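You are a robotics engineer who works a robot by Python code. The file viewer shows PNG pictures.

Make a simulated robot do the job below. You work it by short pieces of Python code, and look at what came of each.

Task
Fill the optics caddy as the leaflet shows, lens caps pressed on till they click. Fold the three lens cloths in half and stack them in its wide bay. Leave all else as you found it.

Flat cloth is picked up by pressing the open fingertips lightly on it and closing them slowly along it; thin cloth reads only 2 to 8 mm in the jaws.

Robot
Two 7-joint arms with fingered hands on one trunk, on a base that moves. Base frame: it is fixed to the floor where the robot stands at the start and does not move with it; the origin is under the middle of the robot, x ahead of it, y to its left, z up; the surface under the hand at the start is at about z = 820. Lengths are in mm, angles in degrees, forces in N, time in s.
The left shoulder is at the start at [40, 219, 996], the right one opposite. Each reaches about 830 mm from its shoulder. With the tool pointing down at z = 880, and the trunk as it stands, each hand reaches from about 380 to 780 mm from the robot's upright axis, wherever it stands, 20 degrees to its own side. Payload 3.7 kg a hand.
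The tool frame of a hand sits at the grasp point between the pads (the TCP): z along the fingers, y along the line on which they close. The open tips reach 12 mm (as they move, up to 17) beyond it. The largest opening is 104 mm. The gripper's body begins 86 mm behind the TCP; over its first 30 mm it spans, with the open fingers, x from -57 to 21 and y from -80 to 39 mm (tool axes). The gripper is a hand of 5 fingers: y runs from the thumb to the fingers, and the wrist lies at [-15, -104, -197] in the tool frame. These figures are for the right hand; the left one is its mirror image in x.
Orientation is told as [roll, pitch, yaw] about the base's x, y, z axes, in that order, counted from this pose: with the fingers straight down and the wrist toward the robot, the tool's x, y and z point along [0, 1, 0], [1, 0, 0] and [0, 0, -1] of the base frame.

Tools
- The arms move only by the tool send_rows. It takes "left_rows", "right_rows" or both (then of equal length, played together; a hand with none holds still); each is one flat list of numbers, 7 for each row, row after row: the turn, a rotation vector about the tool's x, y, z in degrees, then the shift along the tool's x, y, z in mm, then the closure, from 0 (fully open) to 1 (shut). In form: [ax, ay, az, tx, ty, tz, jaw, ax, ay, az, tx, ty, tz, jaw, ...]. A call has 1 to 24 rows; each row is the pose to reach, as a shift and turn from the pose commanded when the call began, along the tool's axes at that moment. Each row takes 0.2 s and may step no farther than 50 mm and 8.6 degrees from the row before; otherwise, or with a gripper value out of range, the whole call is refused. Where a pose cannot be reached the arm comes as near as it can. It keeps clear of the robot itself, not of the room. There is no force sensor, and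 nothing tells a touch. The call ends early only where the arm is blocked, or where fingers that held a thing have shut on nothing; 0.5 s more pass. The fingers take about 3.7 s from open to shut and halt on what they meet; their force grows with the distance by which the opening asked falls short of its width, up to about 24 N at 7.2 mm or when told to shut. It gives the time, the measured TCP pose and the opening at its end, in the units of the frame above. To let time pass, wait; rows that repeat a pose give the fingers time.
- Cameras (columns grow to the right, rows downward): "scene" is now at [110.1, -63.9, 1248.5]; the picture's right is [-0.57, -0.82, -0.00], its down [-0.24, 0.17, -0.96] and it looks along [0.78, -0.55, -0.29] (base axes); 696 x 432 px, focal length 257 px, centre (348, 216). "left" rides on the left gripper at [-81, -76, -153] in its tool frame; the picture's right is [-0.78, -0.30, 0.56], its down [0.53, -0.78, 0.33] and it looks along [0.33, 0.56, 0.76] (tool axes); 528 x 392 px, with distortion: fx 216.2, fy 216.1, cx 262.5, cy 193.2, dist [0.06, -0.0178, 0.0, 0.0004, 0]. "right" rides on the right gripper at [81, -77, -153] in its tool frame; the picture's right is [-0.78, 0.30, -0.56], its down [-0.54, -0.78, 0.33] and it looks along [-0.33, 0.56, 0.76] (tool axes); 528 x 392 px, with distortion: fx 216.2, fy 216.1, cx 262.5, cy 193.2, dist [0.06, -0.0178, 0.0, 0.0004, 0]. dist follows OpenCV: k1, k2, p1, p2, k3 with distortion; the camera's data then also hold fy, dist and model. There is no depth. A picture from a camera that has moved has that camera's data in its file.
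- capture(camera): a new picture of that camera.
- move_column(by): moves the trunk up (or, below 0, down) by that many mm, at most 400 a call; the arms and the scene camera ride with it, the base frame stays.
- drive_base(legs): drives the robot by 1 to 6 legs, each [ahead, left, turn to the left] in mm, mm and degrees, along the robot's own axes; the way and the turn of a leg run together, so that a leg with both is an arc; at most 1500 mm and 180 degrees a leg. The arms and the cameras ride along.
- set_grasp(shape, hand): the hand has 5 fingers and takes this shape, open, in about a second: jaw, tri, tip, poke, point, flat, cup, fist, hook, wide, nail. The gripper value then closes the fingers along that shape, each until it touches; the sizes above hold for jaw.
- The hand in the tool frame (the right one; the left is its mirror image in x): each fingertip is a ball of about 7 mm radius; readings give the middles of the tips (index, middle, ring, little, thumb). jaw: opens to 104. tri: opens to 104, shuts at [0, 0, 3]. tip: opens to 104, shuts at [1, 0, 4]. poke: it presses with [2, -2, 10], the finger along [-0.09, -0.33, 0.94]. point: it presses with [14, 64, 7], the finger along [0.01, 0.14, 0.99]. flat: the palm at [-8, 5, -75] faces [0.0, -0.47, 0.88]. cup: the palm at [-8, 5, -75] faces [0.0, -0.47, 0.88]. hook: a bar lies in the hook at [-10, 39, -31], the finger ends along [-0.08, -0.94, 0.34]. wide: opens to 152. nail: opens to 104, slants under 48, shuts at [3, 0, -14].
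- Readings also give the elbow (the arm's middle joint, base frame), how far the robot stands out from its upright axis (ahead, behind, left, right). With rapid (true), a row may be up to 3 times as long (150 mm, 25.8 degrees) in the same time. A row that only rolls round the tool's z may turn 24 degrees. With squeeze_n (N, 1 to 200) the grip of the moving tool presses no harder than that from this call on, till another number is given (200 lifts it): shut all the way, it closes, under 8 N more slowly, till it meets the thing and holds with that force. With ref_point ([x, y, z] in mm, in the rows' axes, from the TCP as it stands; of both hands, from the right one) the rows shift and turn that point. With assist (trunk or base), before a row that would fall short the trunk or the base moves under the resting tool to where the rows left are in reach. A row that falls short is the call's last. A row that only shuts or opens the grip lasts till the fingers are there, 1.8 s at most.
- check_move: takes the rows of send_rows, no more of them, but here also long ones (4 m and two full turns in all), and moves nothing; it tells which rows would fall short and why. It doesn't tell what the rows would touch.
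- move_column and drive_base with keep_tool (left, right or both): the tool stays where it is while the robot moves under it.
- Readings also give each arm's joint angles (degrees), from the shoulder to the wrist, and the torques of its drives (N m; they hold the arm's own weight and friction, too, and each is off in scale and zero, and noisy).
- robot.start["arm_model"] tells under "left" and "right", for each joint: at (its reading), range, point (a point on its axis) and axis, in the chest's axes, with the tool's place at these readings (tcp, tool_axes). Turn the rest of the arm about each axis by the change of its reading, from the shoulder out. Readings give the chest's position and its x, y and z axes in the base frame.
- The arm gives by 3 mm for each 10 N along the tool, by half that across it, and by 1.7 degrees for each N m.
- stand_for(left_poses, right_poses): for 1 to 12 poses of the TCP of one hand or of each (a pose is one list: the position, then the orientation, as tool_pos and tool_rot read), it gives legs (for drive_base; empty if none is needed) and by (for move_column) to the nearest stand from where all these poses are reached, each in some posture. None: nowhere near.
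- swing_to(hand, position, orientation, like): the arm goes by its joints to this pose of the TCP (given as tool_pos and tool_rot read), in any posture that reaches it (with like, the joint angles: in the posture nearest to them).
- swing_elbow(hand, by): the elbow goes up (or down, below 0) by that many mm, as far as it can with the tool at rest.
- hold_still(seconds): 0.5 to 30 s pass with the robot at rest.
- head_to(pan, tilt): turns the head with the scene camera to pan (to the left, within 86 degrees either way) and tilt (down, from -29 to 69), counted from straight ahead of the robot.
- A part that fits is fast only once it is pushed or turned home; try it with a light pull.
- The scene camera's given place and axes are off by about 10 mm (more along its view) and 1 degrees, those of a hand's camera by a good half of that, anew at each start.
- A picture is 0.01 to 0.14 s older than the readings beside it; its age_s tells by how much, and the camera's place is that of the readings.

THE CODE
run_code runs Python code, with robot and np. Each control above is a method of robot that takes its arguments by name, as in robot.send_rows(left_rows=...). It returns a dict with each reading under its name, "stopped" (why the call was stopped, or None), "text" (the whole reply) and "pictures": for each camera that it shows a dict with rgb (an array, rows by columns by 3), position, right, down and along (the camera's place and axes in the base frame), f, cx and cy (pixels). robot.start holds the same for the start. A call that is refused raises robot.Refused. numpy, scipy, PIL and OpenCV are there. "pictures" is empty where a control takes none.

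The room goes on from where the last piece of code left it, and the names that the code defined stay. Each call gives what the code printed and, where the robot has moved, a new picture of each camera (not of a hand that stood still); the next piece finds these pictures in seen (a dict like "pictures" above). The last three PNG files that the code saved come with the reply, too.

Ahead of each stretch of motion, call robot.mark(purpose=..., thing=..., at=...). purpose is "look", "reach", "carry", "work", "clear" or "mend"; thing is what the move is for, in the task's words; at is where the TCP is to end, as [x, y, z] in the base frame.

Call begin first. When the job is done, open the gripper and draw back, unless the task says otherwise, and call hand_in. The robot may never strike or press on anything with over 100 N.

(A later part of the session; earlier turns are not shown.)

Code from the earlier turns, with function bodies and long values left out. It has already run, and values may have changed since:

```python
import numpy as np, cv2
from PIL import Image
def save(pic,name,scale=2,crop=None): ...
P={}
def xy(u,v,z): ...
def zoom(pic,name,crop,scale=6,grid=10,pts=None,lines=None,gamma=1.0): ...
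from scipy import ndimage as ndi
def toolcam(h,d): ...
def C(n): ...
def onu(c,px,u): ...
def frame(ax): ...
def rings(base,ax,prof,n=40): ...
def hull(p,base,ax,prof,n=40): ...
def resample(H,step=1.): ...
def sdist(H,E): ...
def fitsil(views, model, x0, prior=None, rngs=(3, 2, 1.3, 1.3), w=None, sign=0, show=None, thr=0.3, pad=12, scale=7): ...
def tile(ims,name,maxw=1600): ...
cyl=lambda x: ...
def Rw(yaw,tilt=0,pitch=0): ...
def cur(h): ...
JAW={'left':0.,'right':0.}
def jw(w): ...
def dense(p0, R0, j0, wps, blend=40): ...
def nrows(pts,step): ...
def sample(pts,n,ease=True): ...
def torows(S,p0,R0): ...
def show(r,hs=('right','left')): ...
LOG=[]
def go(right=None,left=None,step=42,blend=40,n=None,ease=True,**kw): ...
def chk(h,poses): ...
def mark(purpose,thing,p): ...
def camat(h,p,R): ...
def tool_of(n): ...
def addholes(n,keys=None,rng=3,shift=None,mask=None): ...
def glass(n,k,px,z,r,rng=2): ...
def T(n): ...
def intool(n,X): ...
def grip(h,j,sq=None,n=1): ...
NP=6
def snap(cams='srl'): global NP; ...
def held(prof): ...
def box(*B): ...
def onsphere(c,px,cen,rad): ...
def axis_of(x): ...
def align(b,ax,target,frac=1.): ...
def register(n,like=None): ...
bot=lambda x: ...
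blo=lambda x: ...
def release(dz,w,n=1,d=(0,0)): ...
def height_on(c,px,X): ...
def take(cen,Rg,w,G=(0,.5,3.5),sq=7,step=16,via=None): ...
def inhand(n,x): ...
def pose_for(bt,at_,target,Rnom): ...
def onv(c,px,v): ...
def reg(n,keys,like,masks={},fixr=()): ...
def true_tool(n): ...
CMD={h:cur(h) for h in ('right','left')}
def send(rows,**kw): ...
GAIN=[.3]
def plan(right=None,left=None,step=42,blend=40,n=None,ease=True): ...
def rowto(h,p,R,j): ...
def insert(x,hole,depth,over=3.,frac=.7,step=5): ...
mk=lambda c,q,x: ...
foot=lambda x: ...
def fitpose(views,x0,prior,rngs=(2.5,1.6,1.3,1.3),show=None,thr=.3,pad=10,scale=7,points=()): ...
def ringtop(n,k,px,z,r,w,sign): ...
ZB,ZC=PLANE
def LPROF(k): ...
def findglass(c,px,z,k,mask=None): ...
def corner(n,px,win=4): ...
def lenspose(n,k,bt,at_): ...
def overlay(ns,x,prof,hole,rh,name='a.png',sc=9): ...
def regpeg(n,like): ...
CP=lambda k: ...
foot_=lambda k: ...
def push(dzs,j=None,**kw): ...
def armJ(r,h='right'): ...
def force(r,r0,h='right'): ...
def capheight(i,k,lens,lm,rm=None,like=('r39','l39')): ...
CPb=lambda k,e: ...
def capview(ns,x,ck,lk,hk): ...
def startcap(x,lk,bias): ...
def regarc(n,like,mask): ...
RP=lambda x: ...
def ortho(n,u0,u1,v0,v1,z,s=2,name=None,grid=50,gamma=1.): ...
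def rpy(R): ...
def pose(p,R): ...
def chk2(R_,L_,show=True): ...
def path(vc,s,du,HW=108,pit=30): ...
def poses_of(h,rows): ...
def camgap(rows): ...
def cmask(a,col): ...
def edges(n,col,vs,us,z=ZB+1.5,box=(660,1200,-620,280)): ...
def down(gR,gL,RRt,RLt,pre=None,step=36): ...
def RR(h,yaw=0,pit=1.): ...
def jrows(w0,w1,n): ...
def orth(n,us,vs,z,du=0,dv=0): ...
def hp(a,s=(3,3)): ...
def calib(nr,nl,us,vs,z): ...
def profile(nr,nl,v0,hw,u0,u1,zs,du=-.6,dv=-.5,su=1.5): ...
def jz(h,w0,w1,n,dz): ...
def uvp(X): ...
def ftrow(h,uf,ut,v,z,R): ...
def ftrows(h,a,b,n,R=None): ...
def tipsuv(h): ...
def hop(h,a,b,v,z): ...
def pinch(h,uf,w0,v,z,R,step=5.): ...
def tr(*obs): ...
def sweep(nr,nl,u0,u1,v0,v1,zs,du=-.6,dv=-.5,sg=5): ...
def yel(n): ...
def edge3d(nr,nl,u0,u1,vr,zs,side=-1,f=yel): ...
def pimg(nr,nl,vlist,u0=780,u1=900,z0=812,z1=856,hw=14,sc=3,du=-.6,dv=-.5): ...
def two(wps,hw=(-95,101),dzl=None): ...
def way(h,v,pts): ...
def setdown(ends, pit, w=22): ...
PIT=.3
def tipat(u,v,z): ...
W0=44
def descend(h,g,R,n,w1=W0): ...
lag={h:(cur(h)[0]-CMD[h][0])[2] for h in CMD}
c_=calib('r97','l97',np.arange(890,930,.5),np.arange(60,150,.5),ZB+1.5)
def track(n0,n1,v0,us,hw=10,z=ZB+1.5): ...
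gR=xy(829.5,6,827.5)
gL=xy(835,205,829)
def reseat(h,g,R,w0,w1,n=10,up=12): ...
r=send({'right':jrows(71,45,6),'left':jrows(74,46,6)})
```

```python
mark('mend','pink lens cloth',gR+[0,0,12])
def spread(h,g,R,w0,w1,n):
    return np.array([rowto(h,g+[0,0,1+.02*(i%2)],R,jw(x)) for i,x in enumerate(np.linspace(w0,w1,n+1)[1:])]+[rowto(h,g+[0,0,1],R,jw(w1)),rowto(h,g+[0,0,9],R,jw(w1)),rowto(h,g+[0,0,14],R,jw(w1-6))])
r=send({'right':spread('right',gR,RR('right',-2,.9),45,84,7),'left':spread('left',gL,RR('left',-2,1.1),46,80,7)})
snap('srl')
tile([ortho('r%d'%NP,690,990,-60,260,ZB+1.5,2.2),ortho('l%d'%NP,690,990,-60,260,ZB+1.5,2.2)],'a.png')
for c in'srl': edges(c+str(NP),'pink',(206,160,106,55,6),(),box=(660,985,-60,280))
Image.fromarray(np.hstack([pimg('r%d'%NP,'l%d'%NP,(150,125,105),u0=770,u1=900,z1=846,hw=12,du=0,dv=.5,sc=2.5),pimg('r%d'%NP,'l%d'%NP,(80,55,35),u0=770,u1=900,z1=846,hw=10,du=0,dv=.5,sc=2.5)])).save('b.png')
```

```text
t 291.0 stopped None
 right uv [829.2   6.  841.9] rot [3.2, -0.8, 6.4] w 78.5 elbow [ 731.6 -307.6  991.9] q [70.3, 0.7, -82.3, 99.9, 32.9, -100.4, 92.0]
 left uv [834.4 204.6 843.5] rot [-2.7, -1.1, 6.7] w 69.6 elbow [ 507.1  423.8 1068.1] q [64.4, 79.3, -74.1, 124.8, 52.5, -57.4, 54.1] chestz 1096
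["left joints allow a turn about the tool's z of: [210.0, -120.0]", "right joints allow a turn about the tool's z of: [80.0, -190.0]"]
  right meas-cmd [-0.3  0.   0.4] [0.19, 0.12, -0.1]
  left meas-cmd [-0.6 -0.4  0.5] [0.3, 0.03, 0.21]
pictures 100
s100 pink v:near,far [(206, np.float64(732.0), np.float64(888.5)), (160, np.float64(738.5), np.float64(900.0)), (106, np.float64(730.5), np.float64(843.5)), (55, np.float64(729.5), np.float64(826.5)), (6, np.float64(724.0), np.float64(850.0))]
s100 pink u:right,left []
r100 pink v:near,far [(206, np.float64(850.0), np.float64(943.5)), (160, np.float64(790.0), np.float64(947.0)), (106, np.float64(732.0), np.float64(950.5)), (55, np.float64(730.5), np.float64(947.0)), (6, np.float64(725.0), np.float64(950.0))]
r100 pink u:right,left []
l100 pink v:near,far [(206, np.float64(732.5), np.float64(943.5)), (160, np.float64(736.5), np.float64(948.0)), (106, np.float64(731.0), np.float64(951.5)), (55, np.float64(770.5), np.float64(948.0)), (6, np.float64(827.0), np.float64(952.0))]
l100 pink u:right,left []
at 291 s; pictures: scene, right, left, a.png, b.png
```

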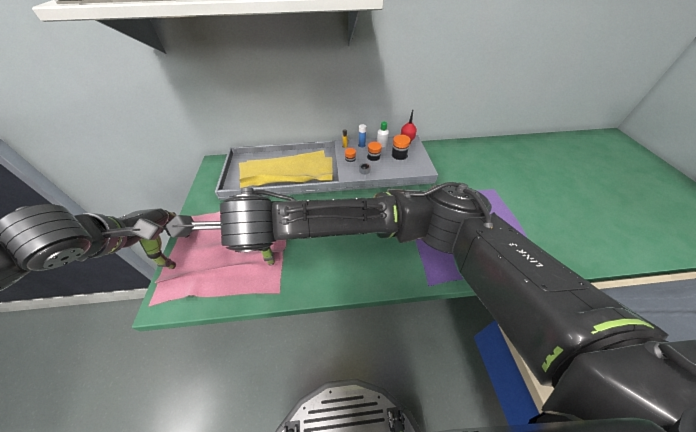

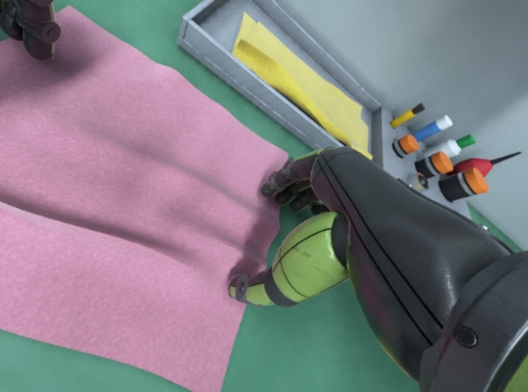

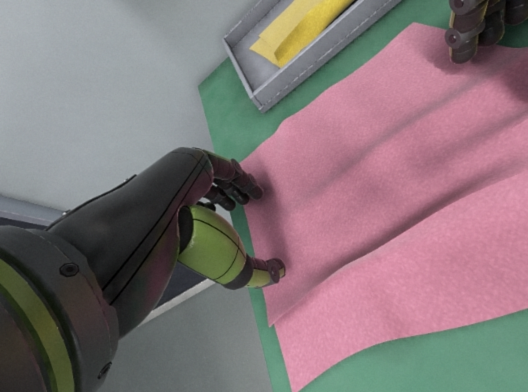

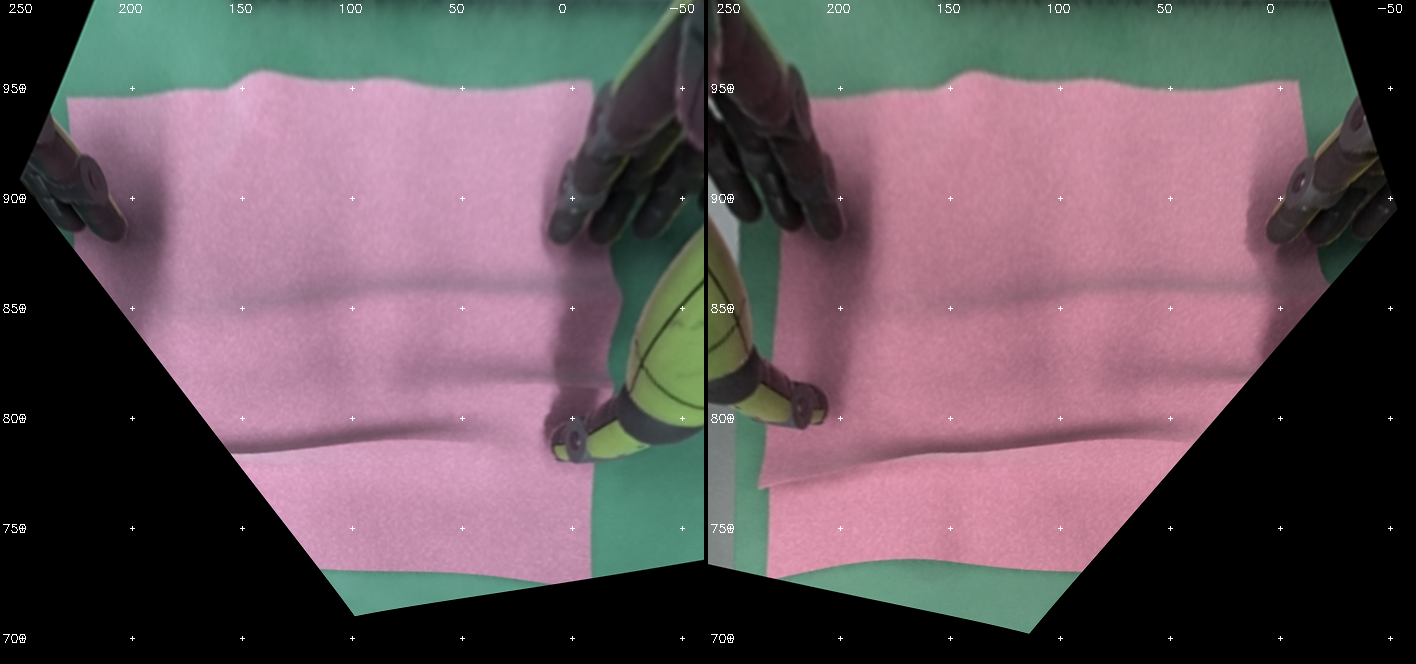

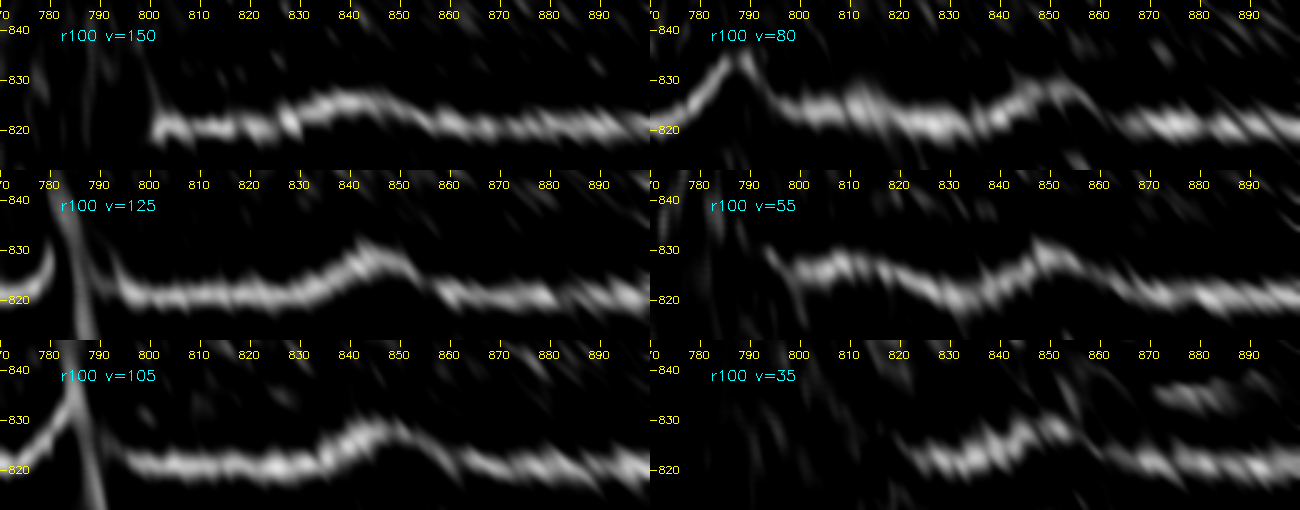

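```python
gR=xy(833.5,7,827.5);gL=xy(821,205,829)
mark('mend','pink lens cloth',gR)
def seat(h,g,R,w0,w1,n=8,up=15):
    p,_=CMD[h];out=[]
    for i in range(1,n+1):
        t=i/n;q=p+(g+[0,0,up]-p)*t;out.append(rowto(h,q,R,jw(w0+(w1-w0)*t)))
    return np.array(out+[rowto(h,g+[0,0,d],R,jw(w1)) for d in(8,3,0)])
r=send({'right':seat('right',gR,RR('right',-2,1.0),78,39),'left':seat('left',gL,RR('left',-2,1.2),74,49)})
for h in('right','left'): print(h,tipsuv(h),r[h+'_fingertips'])
mark('work','pink lens cloth',gR)
r=send({'right':jrows(39,20,5),'left':jrows(49,24,5)})
for h in('right','left'): print(h,tipsuv(h),r[h+'_fingertips'])
snap('srl')
tile([ortho('r%d'%NP,690,990,-60,260,ZB+1.5,2.2),ortho('l%d'%NP,690,990,-60,260,ZB+1.5,2.2)],'a.png')
for c in'sr': edges(c+str(NP),'pink',(206,160,106,55,6),(),box=(660,985,-60,280))
tile([zoom(P['r%d'%NP],None,(180,150,330,300),4.5,gamma=1),zoom(P['l%d'%NP],None,(198,150,348,300),4.5,gamma=.8)],'b.png')
```

```text
t 293.7 stopped None
 right uv [834.    7.1 830.6] rot [3.3, -1.0, 6.3] w 39.3 elbow [ 728.6 -308.1  985.9] q [69.2, 0.7, -83.1, 98.4, 31.5, -98.6, 91.7]
 left uv [820.1 204.7 833.3] rot [-2.7, -1.1, 6.8] w 48.8 elbow [ 497.6  426.3 1070.1] q [62.2, 81.1, -74.8, 126.9, 49.8, -55.7, 56.2] chestz 1096
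["left joints allow a turn about the tool's z of: [210.0, -120.0]", "right joints allow a turn about the tool's z of: [80.0, -180.0]"]
  right meas-cmd [0.5 0.1 3.1] [0.3, 0.03, -0.19]
  left meas-cmd [-0.9 -0.3  4.3] [0.29, 0.13, 0.31]
right [[860.7, 12.1, 827.4], [860.1, -4.5, 826.8], [808.6, 7.6, 828.1]] [[5.8, 26.4, 4.0], [-10.8, 26.4, 3.6], [-27.4, 27.2, 0.6], [-42.3, 29.2, -12.3], [-0.6, -25.5, 2.0]]
left [[852.6, 198.0, 830.6], [853.2, 215.1, 829.3], [788.1, 206.0, 830.3]] [[-5.6, 32.7, 3.6], [11.5, 32.7, 4.1], [27.5, 32.0, 0.2], [42.4, 34.5, -11.9], [0.4, -32.0, 2.4]]
t 296.0 stopped None
 right uv [834.5   6.9 830. ] rot [3.2, -1.2, 6.4] w 19.1 elbow [ 728.6 -308.1  985.9] q [69.2, 0.7, -83.3, 98.4, 31.3, -98.6, 91.7]
 left uv [820.5 204.6 830.9] rot [-2.7, -1.4, 6.7] w 21.1 elbow [ 496.4  426.3 1069. ] q [61.9, 81.2, -75.0, 127.0, 49.0, -55.3, 56.6] chestz 1096
["left joints allow a turn about the tool's z of: [210.0, -120.0]", "right joints allow a turn about the tool's z of: [80.0, -180.0]"]
  right meas-cmd [ 1.  -0.1  2.5] [0.22, -0.18, -0.1]
  left meas-cmd [-0.5 -0.4  1.9] [0.32, -0.16, 0.21]
right [[846.3, 12.4, 827.1], [853.8, -4.7, 827.2], [827.5, 7.4, 830.2]] [[5.7, 11.5, 3.5], [-11.1, 19.7, 2.6], [-26.6, 13.1, -0.2], [-42.7, 15.0, -12.9], [0.2, -7.0, -0.3]]
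left [[833.0, 198.4, 829.6], [838.9, 215.1, 829.3], [818.3, 203.2, 832.6]] [[-5.7, 12.6, 1.9], [11.2, 18.0, 1.5], [26.9, 16.9, -0.1], [41.5, 18.8, -12.2], [-1.5, -2.2, -1.7]]
pictures 101
s101 pink v:near,far [(206, np.float64(734.0), np.float64(874.0)), (160, np.float64(734.5), np.float64(890.5)), (106, np.float64(731.5), np.float64(839.5)), (55, np.float64(733.5), np.float64(818.0)), (6, np.float64(731.0), np.float64(829.5))]
s101 pink u:right,left []
r101 pink v:near,far [(206, np.float64(860.0), np.float64(937.0)), (160, np.float64(799.0), np.float64(944.5)), (106, np.float64(732.5), np.float64(950.5)), (55, np.float64(734.5), np.float64(947.0)), (6, np.float64(733.5), np.float64(948.5))]
r101 pink u:right,left []
at 296 s; pictures: scene, right, left, a.png, b.png
```

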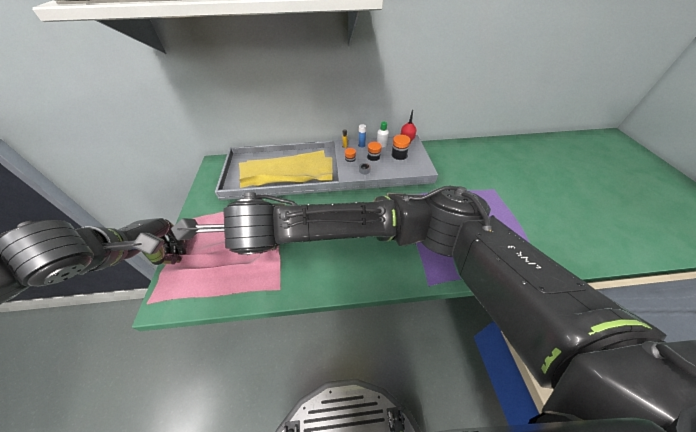

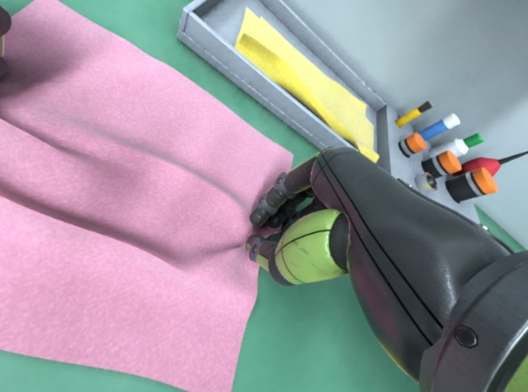

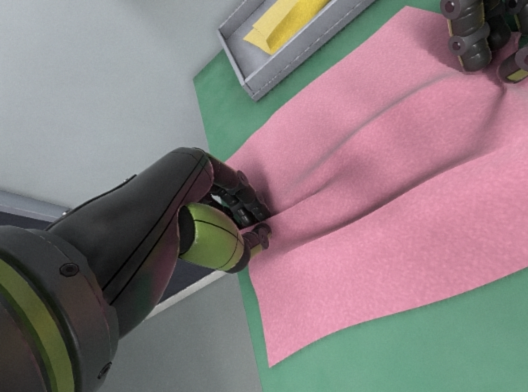

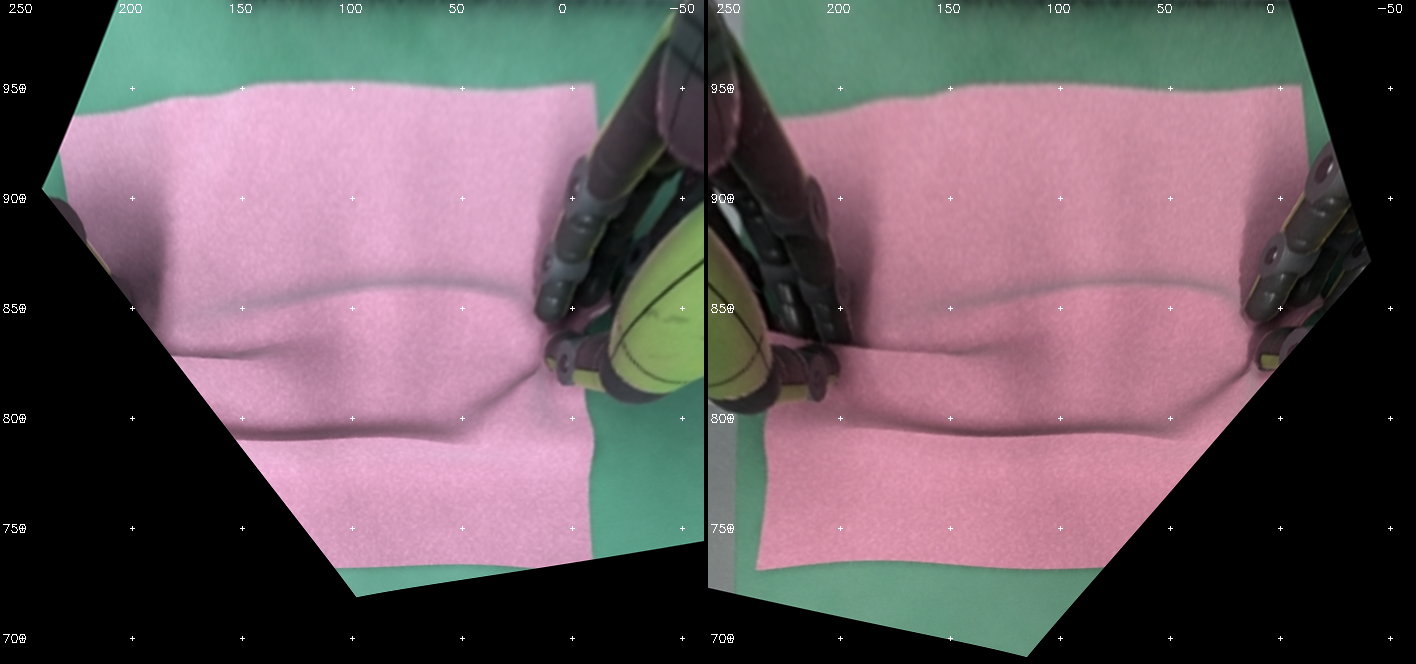

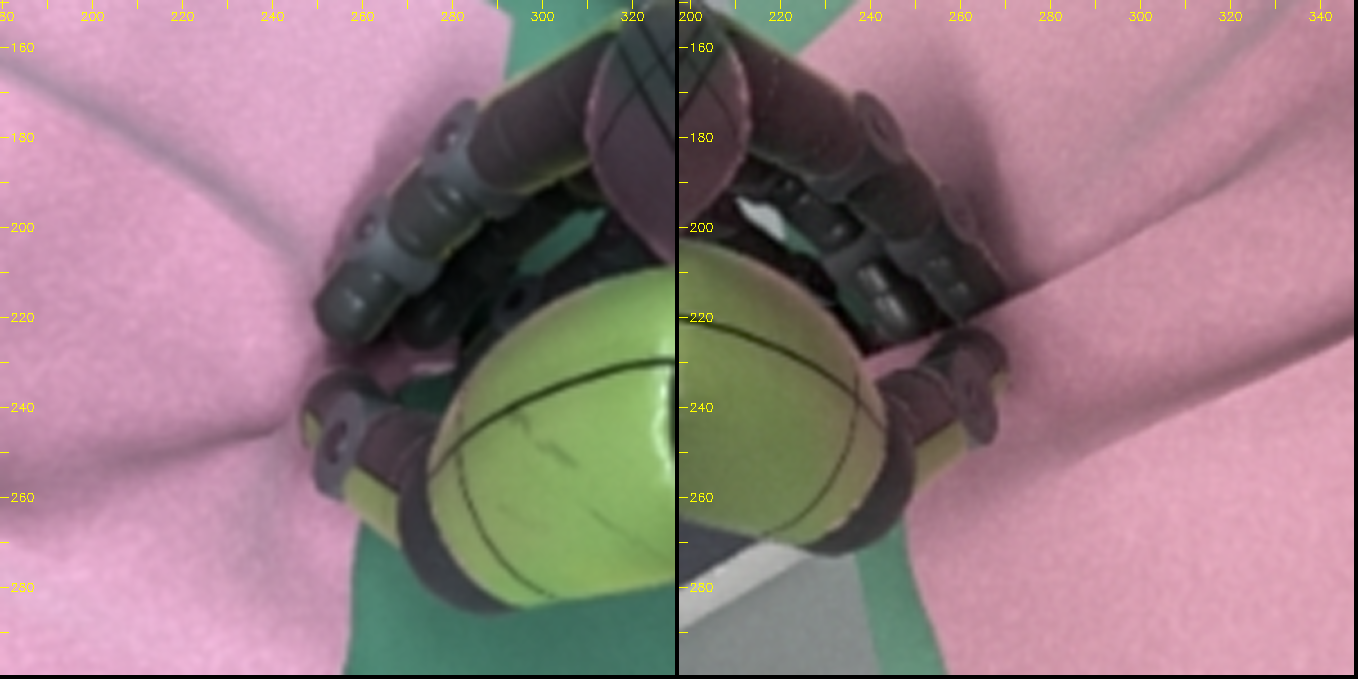

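```python
snap('rl')
tile([zoom(P['r%d'%NP],None,(225,195,305,275),8,gamma=.7),zoom(P['l%d'%NP],None,(448,30,528,110),8,gamma=.6)],'a.png')
Image.fromarray(np.hstack([pimg('r%d'%NP,'l%d'%NP,(160,130,100),u0=770,u1=890,z1=846,hw=12,du=0,dv=.5,sc=2.8),pimg('r%d'%NP,'l%d'%NP,(60,40,28),u0=770,u1=890,z1=846,hw=7,du=0,dv=.5,sc=2.8)])).save('b.png')
```

```text
pictures 102
at 296 s; pictures: a.png, b.png
```

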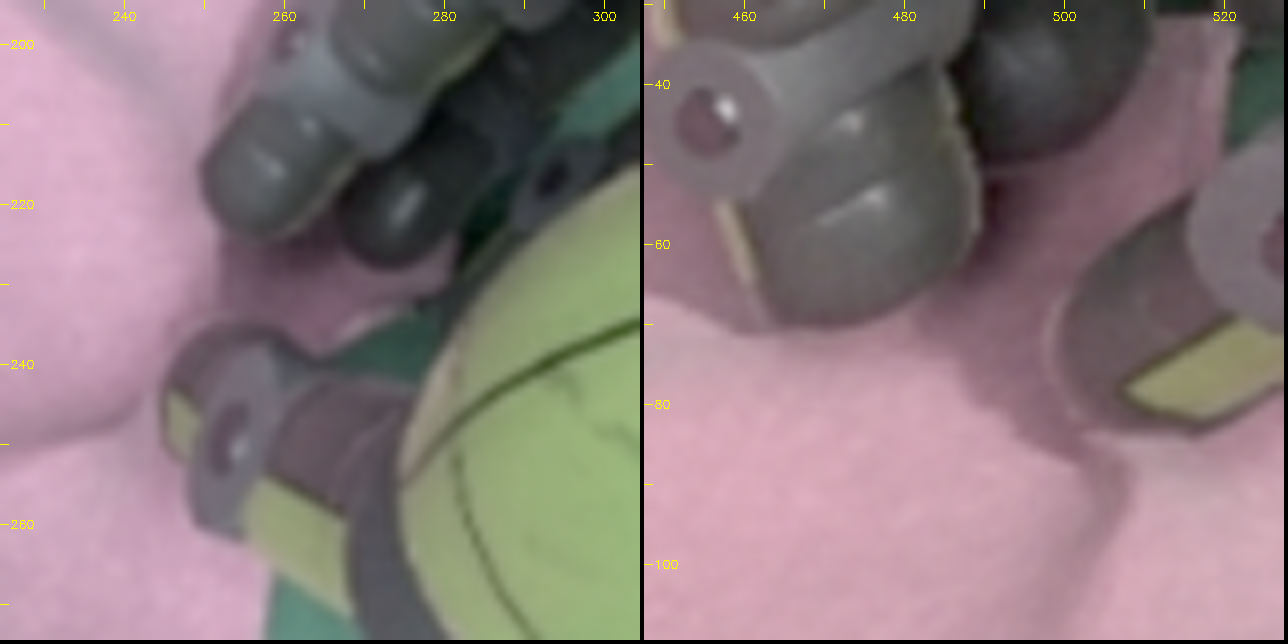

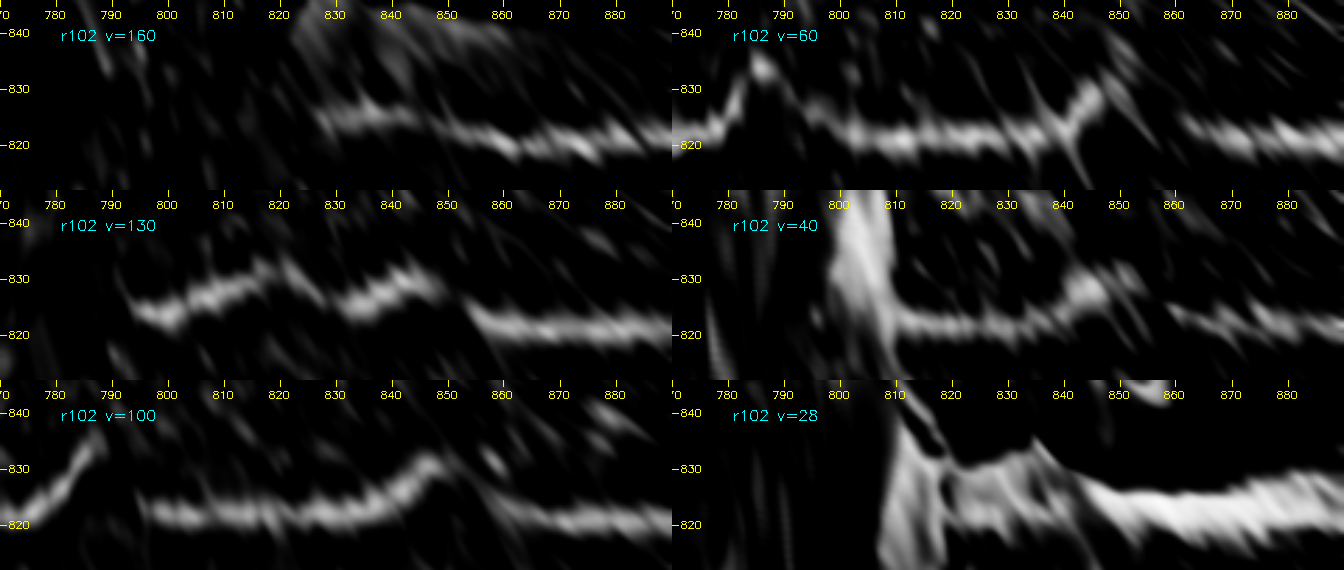

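```python
mark('work','pink lens cloth',gL+[0,0,75])
r=send({'left':np.vstack([jrows(24,12,2),[[0,0,0,0,0,0,1.]]*2])},squeeze_n=14)
print(r['left_fingertips'])
GAIN[0]=.3
n=10;ts=np.linspace(0,1,n)
rr=np.array([rowto('right',gR+[0,0,d],RR('right',-2,1.),jw(w)) for d,w in zip((10,20,28,33,36,38,38,38,38,38),np.linspace(24,60,n))])
ll=np.array([rowto('left',xy(821+6*t,205,829+d),RR('left',-2,1.2),1.) for t,d in zip(ts,(2,6,13,22,33,45,57,68,76,80))])
r=send({'right':rr,'left':ll});print(r['left_fingertips'])
snap('srl');save(P['r%d'%NP],'b.png',2)
tile([ortho('r%d'%NP,690,990,-60,260,ZB+1.5,2.2),ortho('l%d'%NP,690,990,-60,260,ZB+1.5,2.2)],'a.png')
Image.fromarray(np.hstack([pimg('r%d'%NP,'l%d'%NP,(120,100,80),u0=760,u1=900,z1=866,hw=8,du=-.5,dv=0,sc=2.4),pimg('r%d'%NP,'l%d'%NP,(62,48,35),u0=760,u1=900,z1=866,hw=7,du=-.5,dv=0,sc=2.4)])).save('c.png')
```

```text
t 297.6 stopped None
 left uv [821.3 203.9 832.1] rot [-2.8, -1.5, 6.7] w 11.6 elbow [ 496.4  426.3 1069. ] q [62.0, 81.2, -74.9, 127.0, 49.1, -55.2, 56.6] chestz 1096
["left joints allow a turn about the tool's z of: [210.0, -120.0]"]
  left meas-cmd [ 0.3 -1.1  3.1] [0.23, -0.28, 0.2]
[[-5.3, 11.1, 2.9], [11.0, 14.1, 2.7], [25.9, 10.2, 0.2], [43.1, 10.5, -11.8], [-1.4, -4.2, -0.1]]
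t 300.0 stopped None
 right uv [834.1   6.8 865.7] rot [3.2, -0.8, 6.4] w 58.1 elbow [ 735.1 -305.  1005. ] q [72.5, 0.3, -80.0, 99.7, 35.2, -102.0, 90.7]
 left uv [826.2 205.  909.5] rot [-2.7, -1.2, 6.7] w 10.9 elbow [ 500.6  426.7 1082.1] q [70.4, 81.2, -67.0, 127.6, 63.5, -66.3, 49.7] chestz 1096
["left joints allow a turn about the tool's z of: [210.0, -120.0]", "right joints allow a turn about the tool's z of: [80.0, -180.0]"]
  right meas-cmd [ 0.6 -0.2  0.2] [0.18, 0.22, -0.1]
  left meas-cmd [-0.8  0.   0.5] [0.3, 0.03, 0.21]
[[-6.5, 12.1, 2.2], [10.5, 12.1, 1.6], [27.3, 9.3, -0.3], [43.1, 10.5, -11.8], [-2.1, -3.7, 0.1]]
pictures 103
at 300 s; pictures: scene, right, left, b.png, a.png, c.png
```

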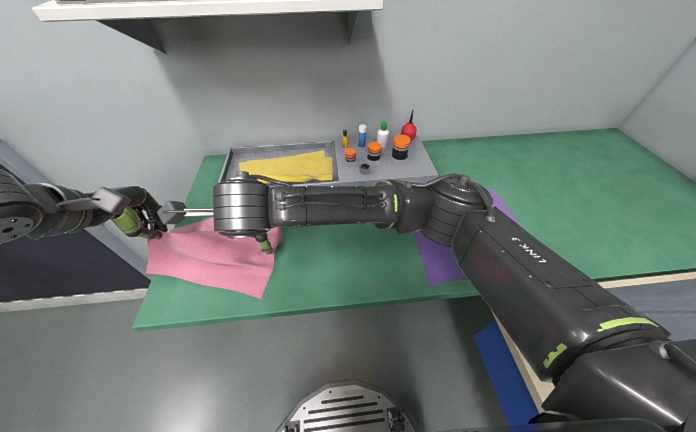

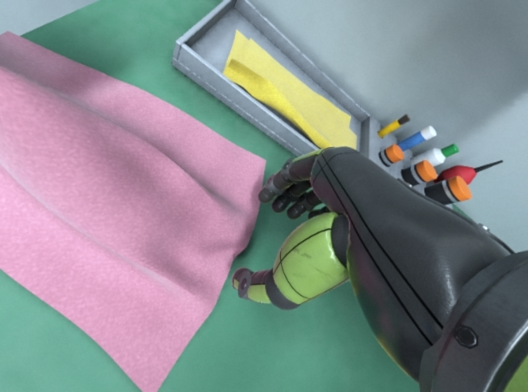

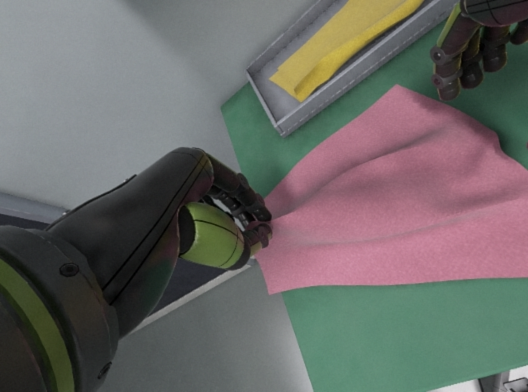

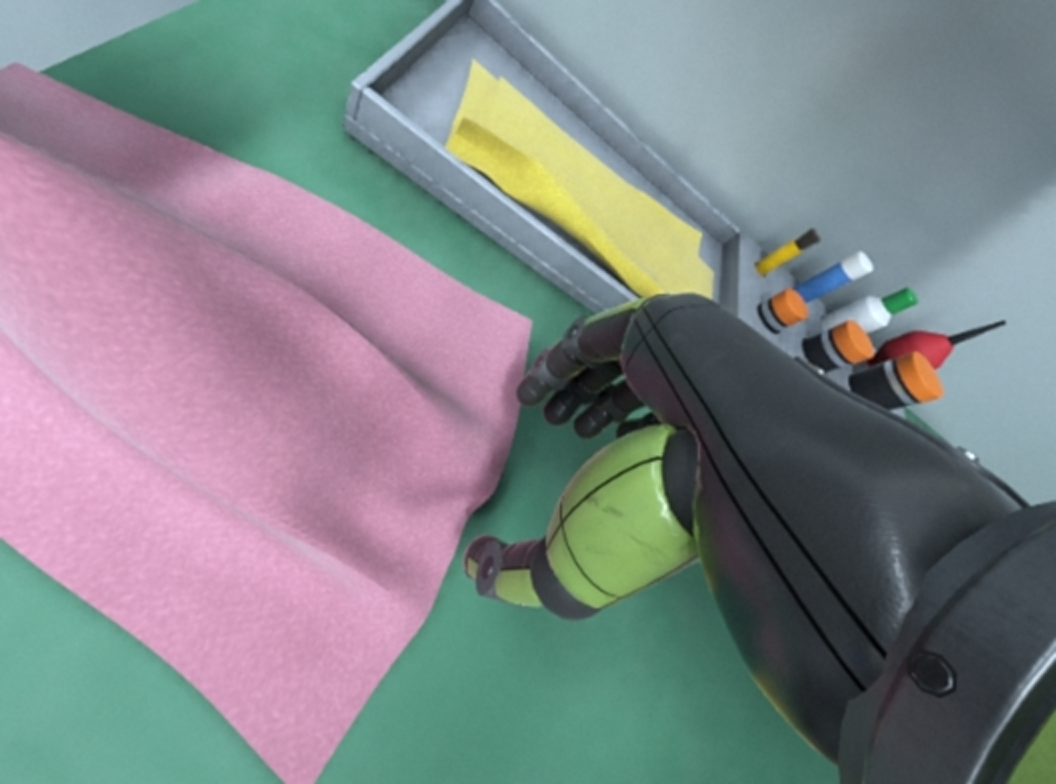

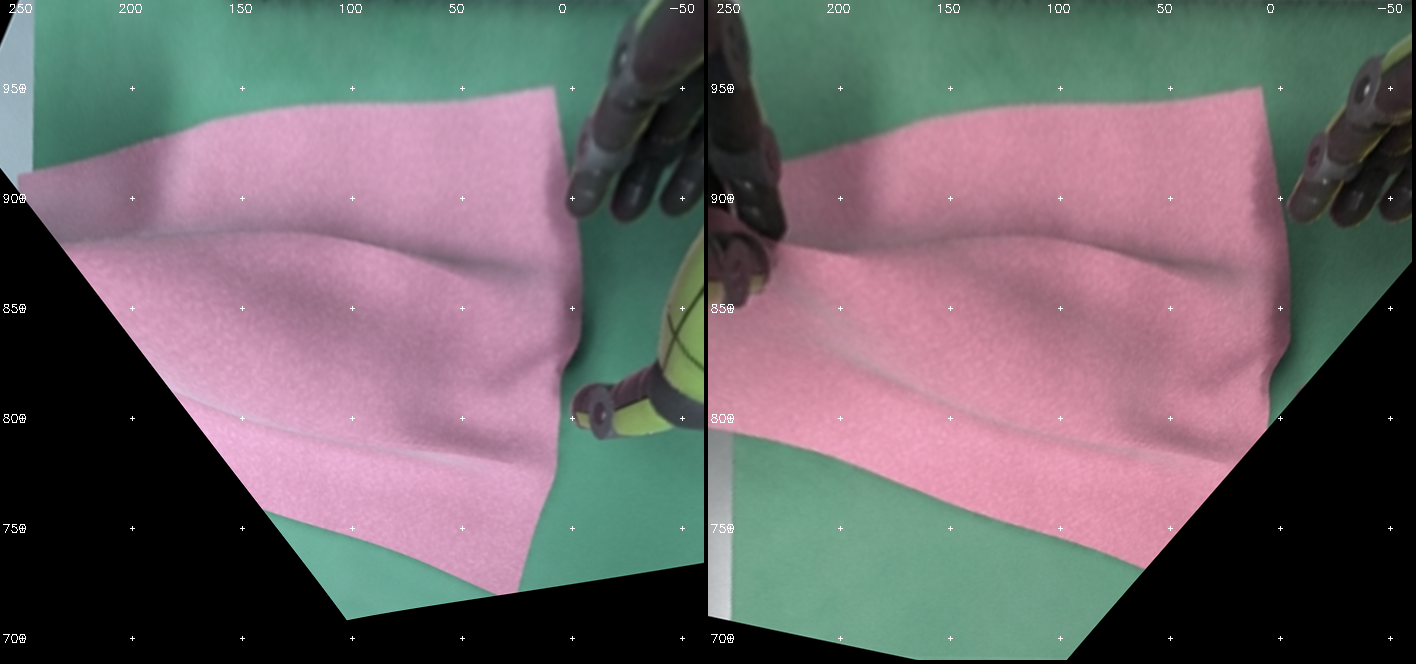

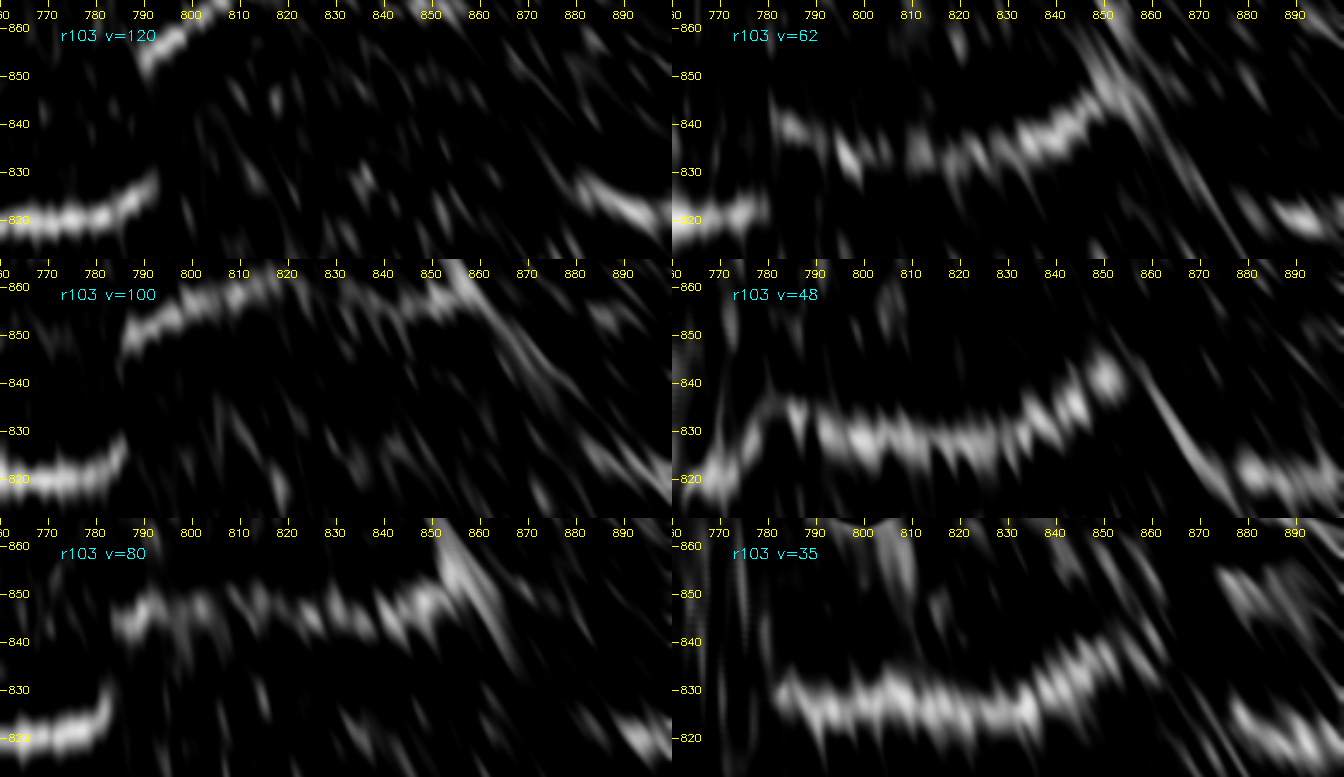

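```python
import inspect
print(snap('srl'))
print(NP)
```

```text
pictures 104
['s104', 'r104', 'l104']
104
at 303 s; pictures: none, as the robot has not moved
```

```python
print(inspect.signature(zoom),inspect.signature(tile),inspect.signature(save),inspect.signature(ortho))
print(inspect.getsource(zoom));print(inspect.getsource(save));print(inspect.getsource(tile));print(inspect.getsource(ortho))
from PIL import Image
for c in 'srl':
    a=P[c+'104']['rgb'] if isinstance(P[c+'104'],dict) else None
    Image.fromarray(cv2.resize(a,None,fx=2,fy=2,interpolation=cv2.INTER_CUBIC)).save('v_%s.png'%c)
print(tipsuv('right'),tipsuv('left'))
```

```text
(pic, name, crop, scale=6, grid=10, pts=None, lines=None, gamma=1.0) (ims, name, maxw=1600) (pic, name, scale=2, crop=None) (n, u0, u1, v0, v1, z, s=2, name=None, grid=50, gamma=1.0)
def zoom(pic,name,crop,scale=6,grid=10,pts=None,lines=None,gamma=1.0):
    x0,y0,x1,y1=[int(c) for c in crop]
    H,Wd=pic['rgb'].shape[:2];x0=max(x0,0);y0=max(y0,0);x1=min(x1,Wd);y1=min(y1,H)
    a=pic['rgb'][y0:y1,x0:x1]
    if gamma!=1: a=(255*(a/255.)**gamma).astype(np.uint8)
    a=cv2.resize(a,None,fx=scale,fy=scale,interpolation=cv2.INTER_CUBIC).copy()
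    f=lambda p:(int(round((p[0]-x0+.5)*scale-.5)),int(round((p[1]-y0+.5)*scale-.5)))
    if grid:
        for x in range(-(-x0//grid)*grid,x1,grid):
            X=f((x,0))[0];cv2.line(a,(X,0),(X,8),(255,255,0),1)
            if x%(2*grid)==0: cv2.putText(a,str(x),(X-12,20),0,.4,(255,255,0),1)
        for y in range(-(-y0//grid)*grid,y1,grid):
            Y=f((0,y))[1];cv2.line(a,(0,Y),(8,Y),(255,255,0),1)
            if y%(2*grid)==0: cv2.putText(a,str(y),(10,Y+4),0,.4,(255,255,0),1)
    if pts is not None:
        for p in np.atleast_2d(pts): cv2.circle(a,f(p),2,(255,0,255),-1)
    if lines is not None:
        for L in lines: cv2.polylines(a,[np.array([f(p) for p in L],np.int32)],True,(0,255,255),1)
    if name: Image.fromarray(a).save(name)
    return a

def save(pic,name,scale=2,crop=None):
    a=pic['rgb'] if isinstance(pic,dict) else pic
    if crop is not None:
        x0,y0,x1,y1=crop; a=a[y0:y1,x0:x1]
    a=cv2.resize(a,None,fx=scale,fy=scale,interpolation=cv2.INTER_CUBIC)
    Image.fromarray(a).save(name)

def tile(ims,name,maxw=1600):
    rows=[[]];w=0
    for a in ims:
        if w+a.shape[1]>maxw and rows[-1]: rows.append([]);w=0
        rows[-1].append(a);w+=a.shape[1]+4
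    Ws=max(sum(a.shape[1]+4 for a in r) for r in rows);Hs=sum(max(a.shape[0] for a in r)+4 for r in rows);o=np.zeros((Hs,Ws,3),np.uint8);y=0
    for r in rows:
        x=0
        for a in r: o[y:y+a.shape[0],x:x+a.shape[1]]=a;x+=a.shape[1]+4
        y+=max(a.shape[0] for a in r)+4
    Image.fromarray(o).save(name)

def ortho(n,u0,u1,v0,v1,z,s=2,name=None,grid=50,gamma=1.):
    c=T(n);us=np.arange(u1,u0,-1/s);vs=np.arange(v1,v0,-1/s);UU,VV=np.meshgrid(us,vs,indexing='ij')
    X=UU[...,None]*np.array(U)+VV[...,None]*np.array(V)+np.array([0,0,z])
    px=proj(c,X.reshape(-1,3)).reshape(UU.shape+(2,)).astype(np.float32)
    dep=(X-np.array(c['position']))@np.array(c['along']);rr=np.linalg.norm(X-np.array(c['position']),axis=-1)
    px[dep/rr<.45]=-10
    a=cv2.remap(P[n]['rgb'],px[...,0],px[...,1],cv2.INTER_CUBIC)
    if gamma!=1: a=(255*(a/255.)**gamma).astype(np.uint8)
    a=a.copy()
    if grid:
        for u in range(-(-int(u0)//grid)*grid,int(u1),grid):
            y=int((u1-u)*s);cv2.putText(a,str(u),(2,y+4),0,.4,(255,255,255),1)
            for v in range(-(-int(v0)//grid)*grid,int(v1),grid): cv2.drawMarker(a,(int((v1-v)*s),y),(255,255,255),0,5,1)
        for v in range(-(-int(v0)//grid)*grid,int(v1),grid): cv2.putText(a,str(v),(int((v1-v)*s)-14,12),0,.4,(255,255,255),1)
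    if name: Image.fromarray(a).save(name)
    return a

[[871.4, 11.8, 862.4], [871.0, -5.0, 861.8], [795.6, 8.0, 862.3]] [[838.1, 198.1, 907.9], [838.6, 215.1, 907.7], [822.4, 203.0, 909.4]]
at 303 s; pictures: v_s.png, v_r.png, v_l.png
```

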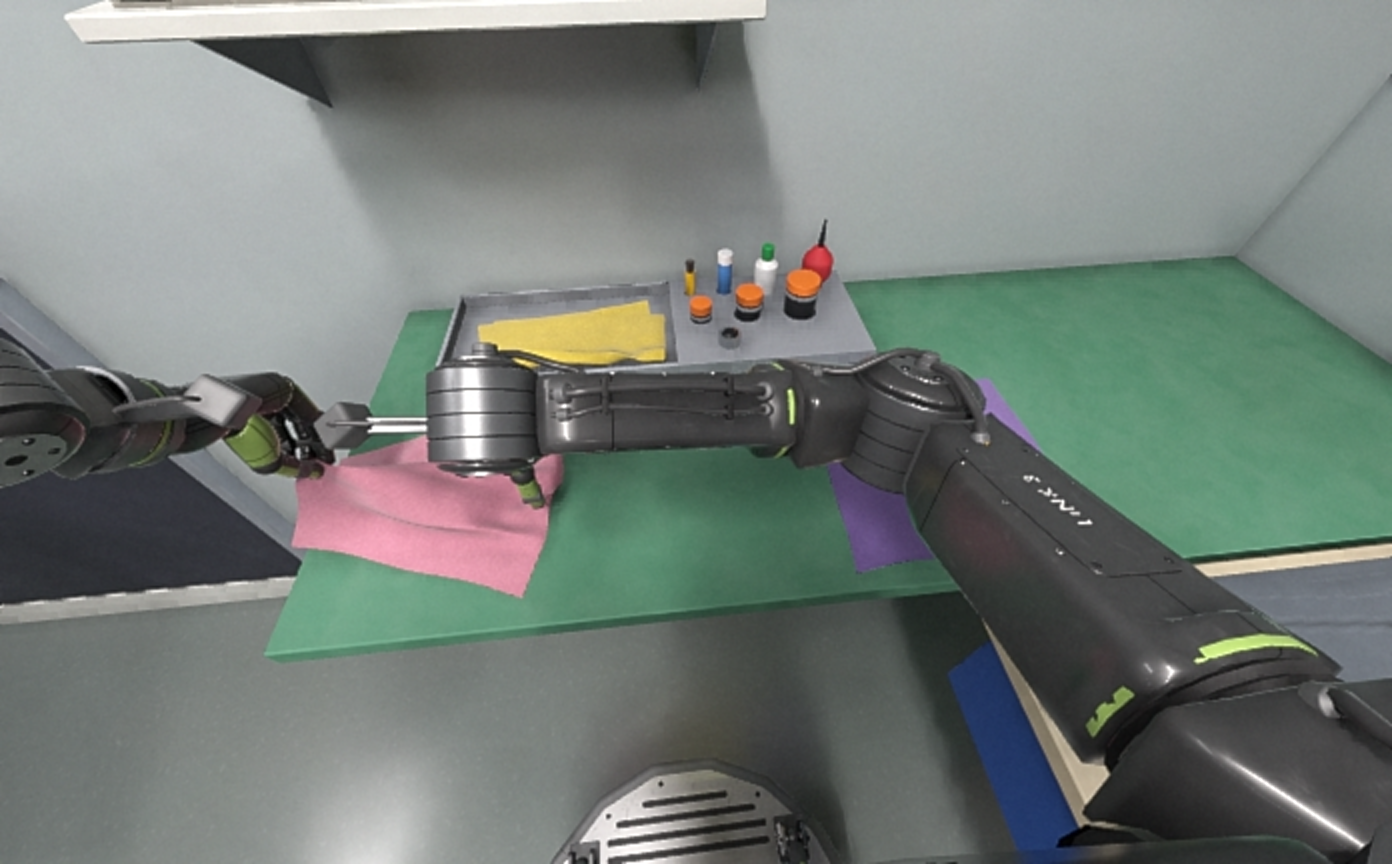

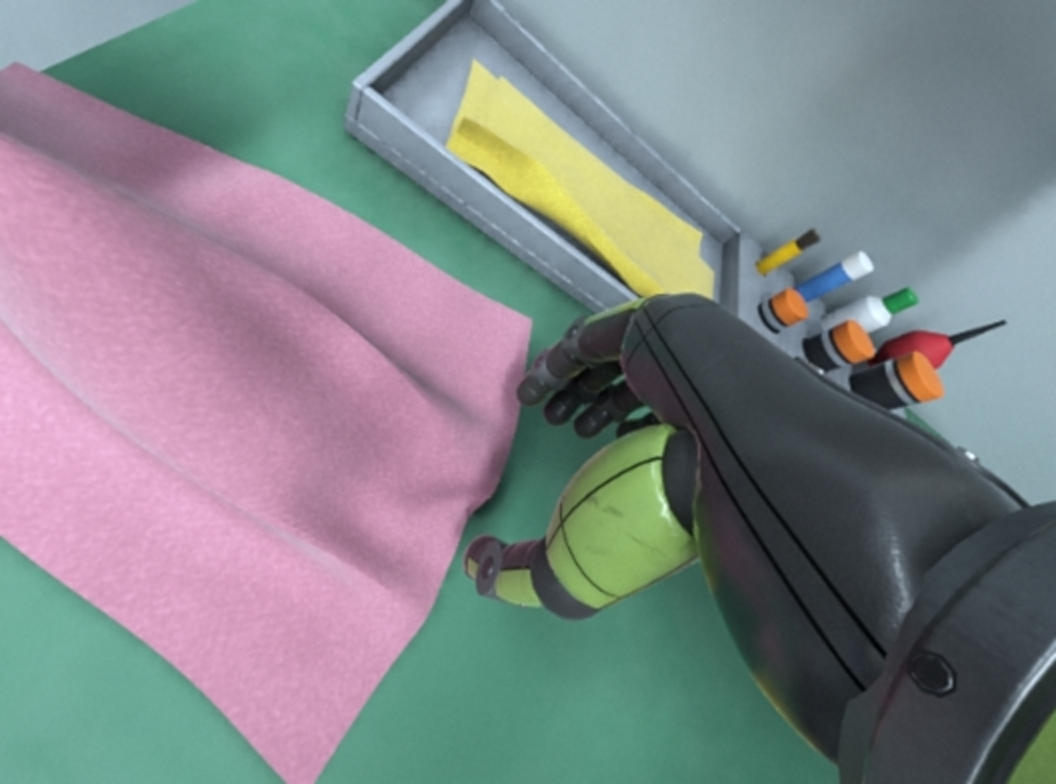

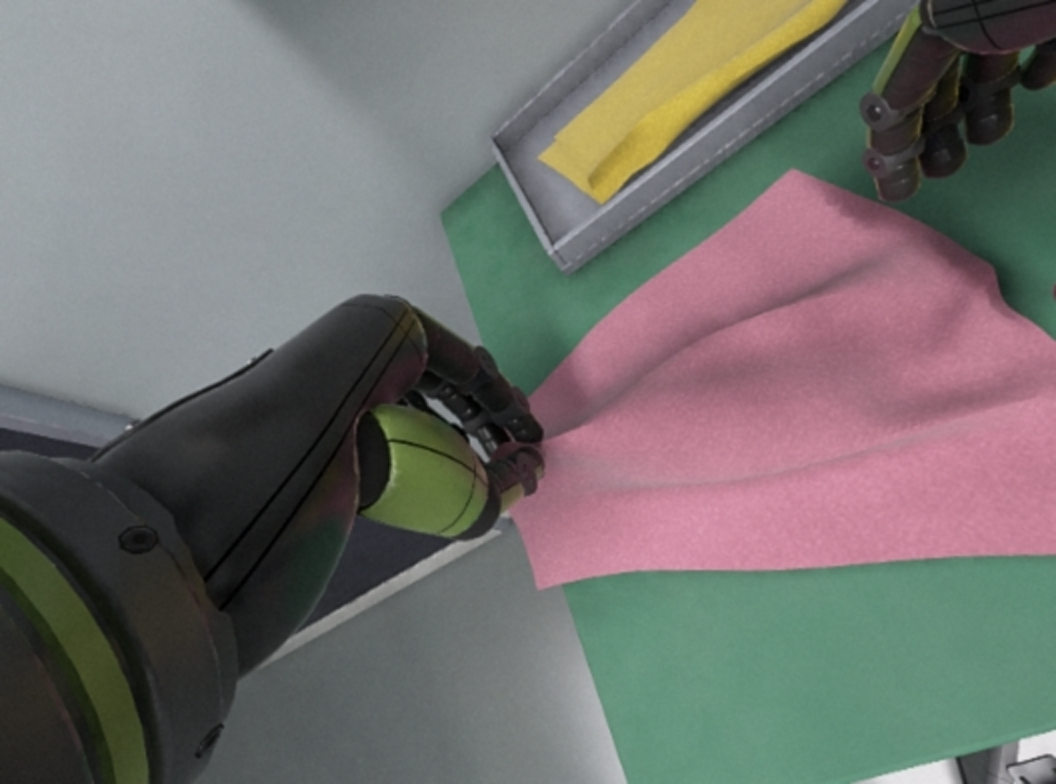

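```python
R=RR('right',-2,1.0);g=xy(833.5,30,827.5)
rows=seat('right',g,R,60,60,n=4,up=20)
print(np.round(rows,1)[:,3:])
pl=CMD['left'];print([round(float(np.linalg.norm(a[0]+a[1]@[81,-77,-153]-pl[0]-pl[1]@[-81,-77,-153]))) for a in poses_of('right',rows)])
mark('reach','pink lens cloth',g);GAIN[0]=0
r=send({'right':rows},squeeze_n=200);print(tipsuv('right'))
mark('work','pink lens cloth',g)
r=send({'right':jrows(60,32,6)});print(tipsuv('right'))
snap('rl')
tile([zoom(P['r%d'%NP],None,(120,120,340,340),3.5,0),zoom(P['l%d'%NP],None,(308,40,528,260),3.5,0)],'a.png')
```

```text
[[ 5.5 -0.3  4.8  0.4]
 [11.  -0.6  9.6  0.4]
 [16.5 -1.  14.4  0.4]
 [22.  -1.3 19.2  0.4]
 [21.4 -1.5 31.2  0.4]
 [21.1 -1.6 36.2  0.4]
 [21.  -1.6 39.2  0.4]]
[68, 67, 68, 69, 80, 84, 87]
t 305.0 stopped None
 right uv [834.   30.3 830.7] rot [3.2, -1.1, 6.3] w 58.7 elbow [ 737.8 -287.2 1017.9] q [75.7, -3.0, -89.2, 94.0, 37.6, -94.6, 97.1] chestz 1095
["right joints allow a turn about the tool's z of: [60.0, -170.0]"]
  right meas-cmd [0.5 0.3 3.2] [0.21, -0.08, -0.2]
[[871.4, 35.1, 827.6], [871.0, 18.4, 827.0], [795.6, 31.5, 827.1]]
t 308.1 stopped None
 right uv [835.7  29.9 830.1] rot [3.1, -1.7, 6.3] w 29.7 elbow [ 737.8 -286.4 1018. ] q [75.8, -3.1, -89.6, 94.1, 37.0, -94.6, 97.4] chestz 1095
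["right joints allow a turn about the tool's z of: [60.0, -170.0]"]
  right meas-cmd [ 2.2 -0.1  2.6] [0.18, -0.68, -0.2]
[[856.3, 35.0, 827.4], [860.7, 18.3, 825.8], [821.8, 30.8, 829.1]]
pictures 105
at 308 s; pictures: scene, right, a.png
```

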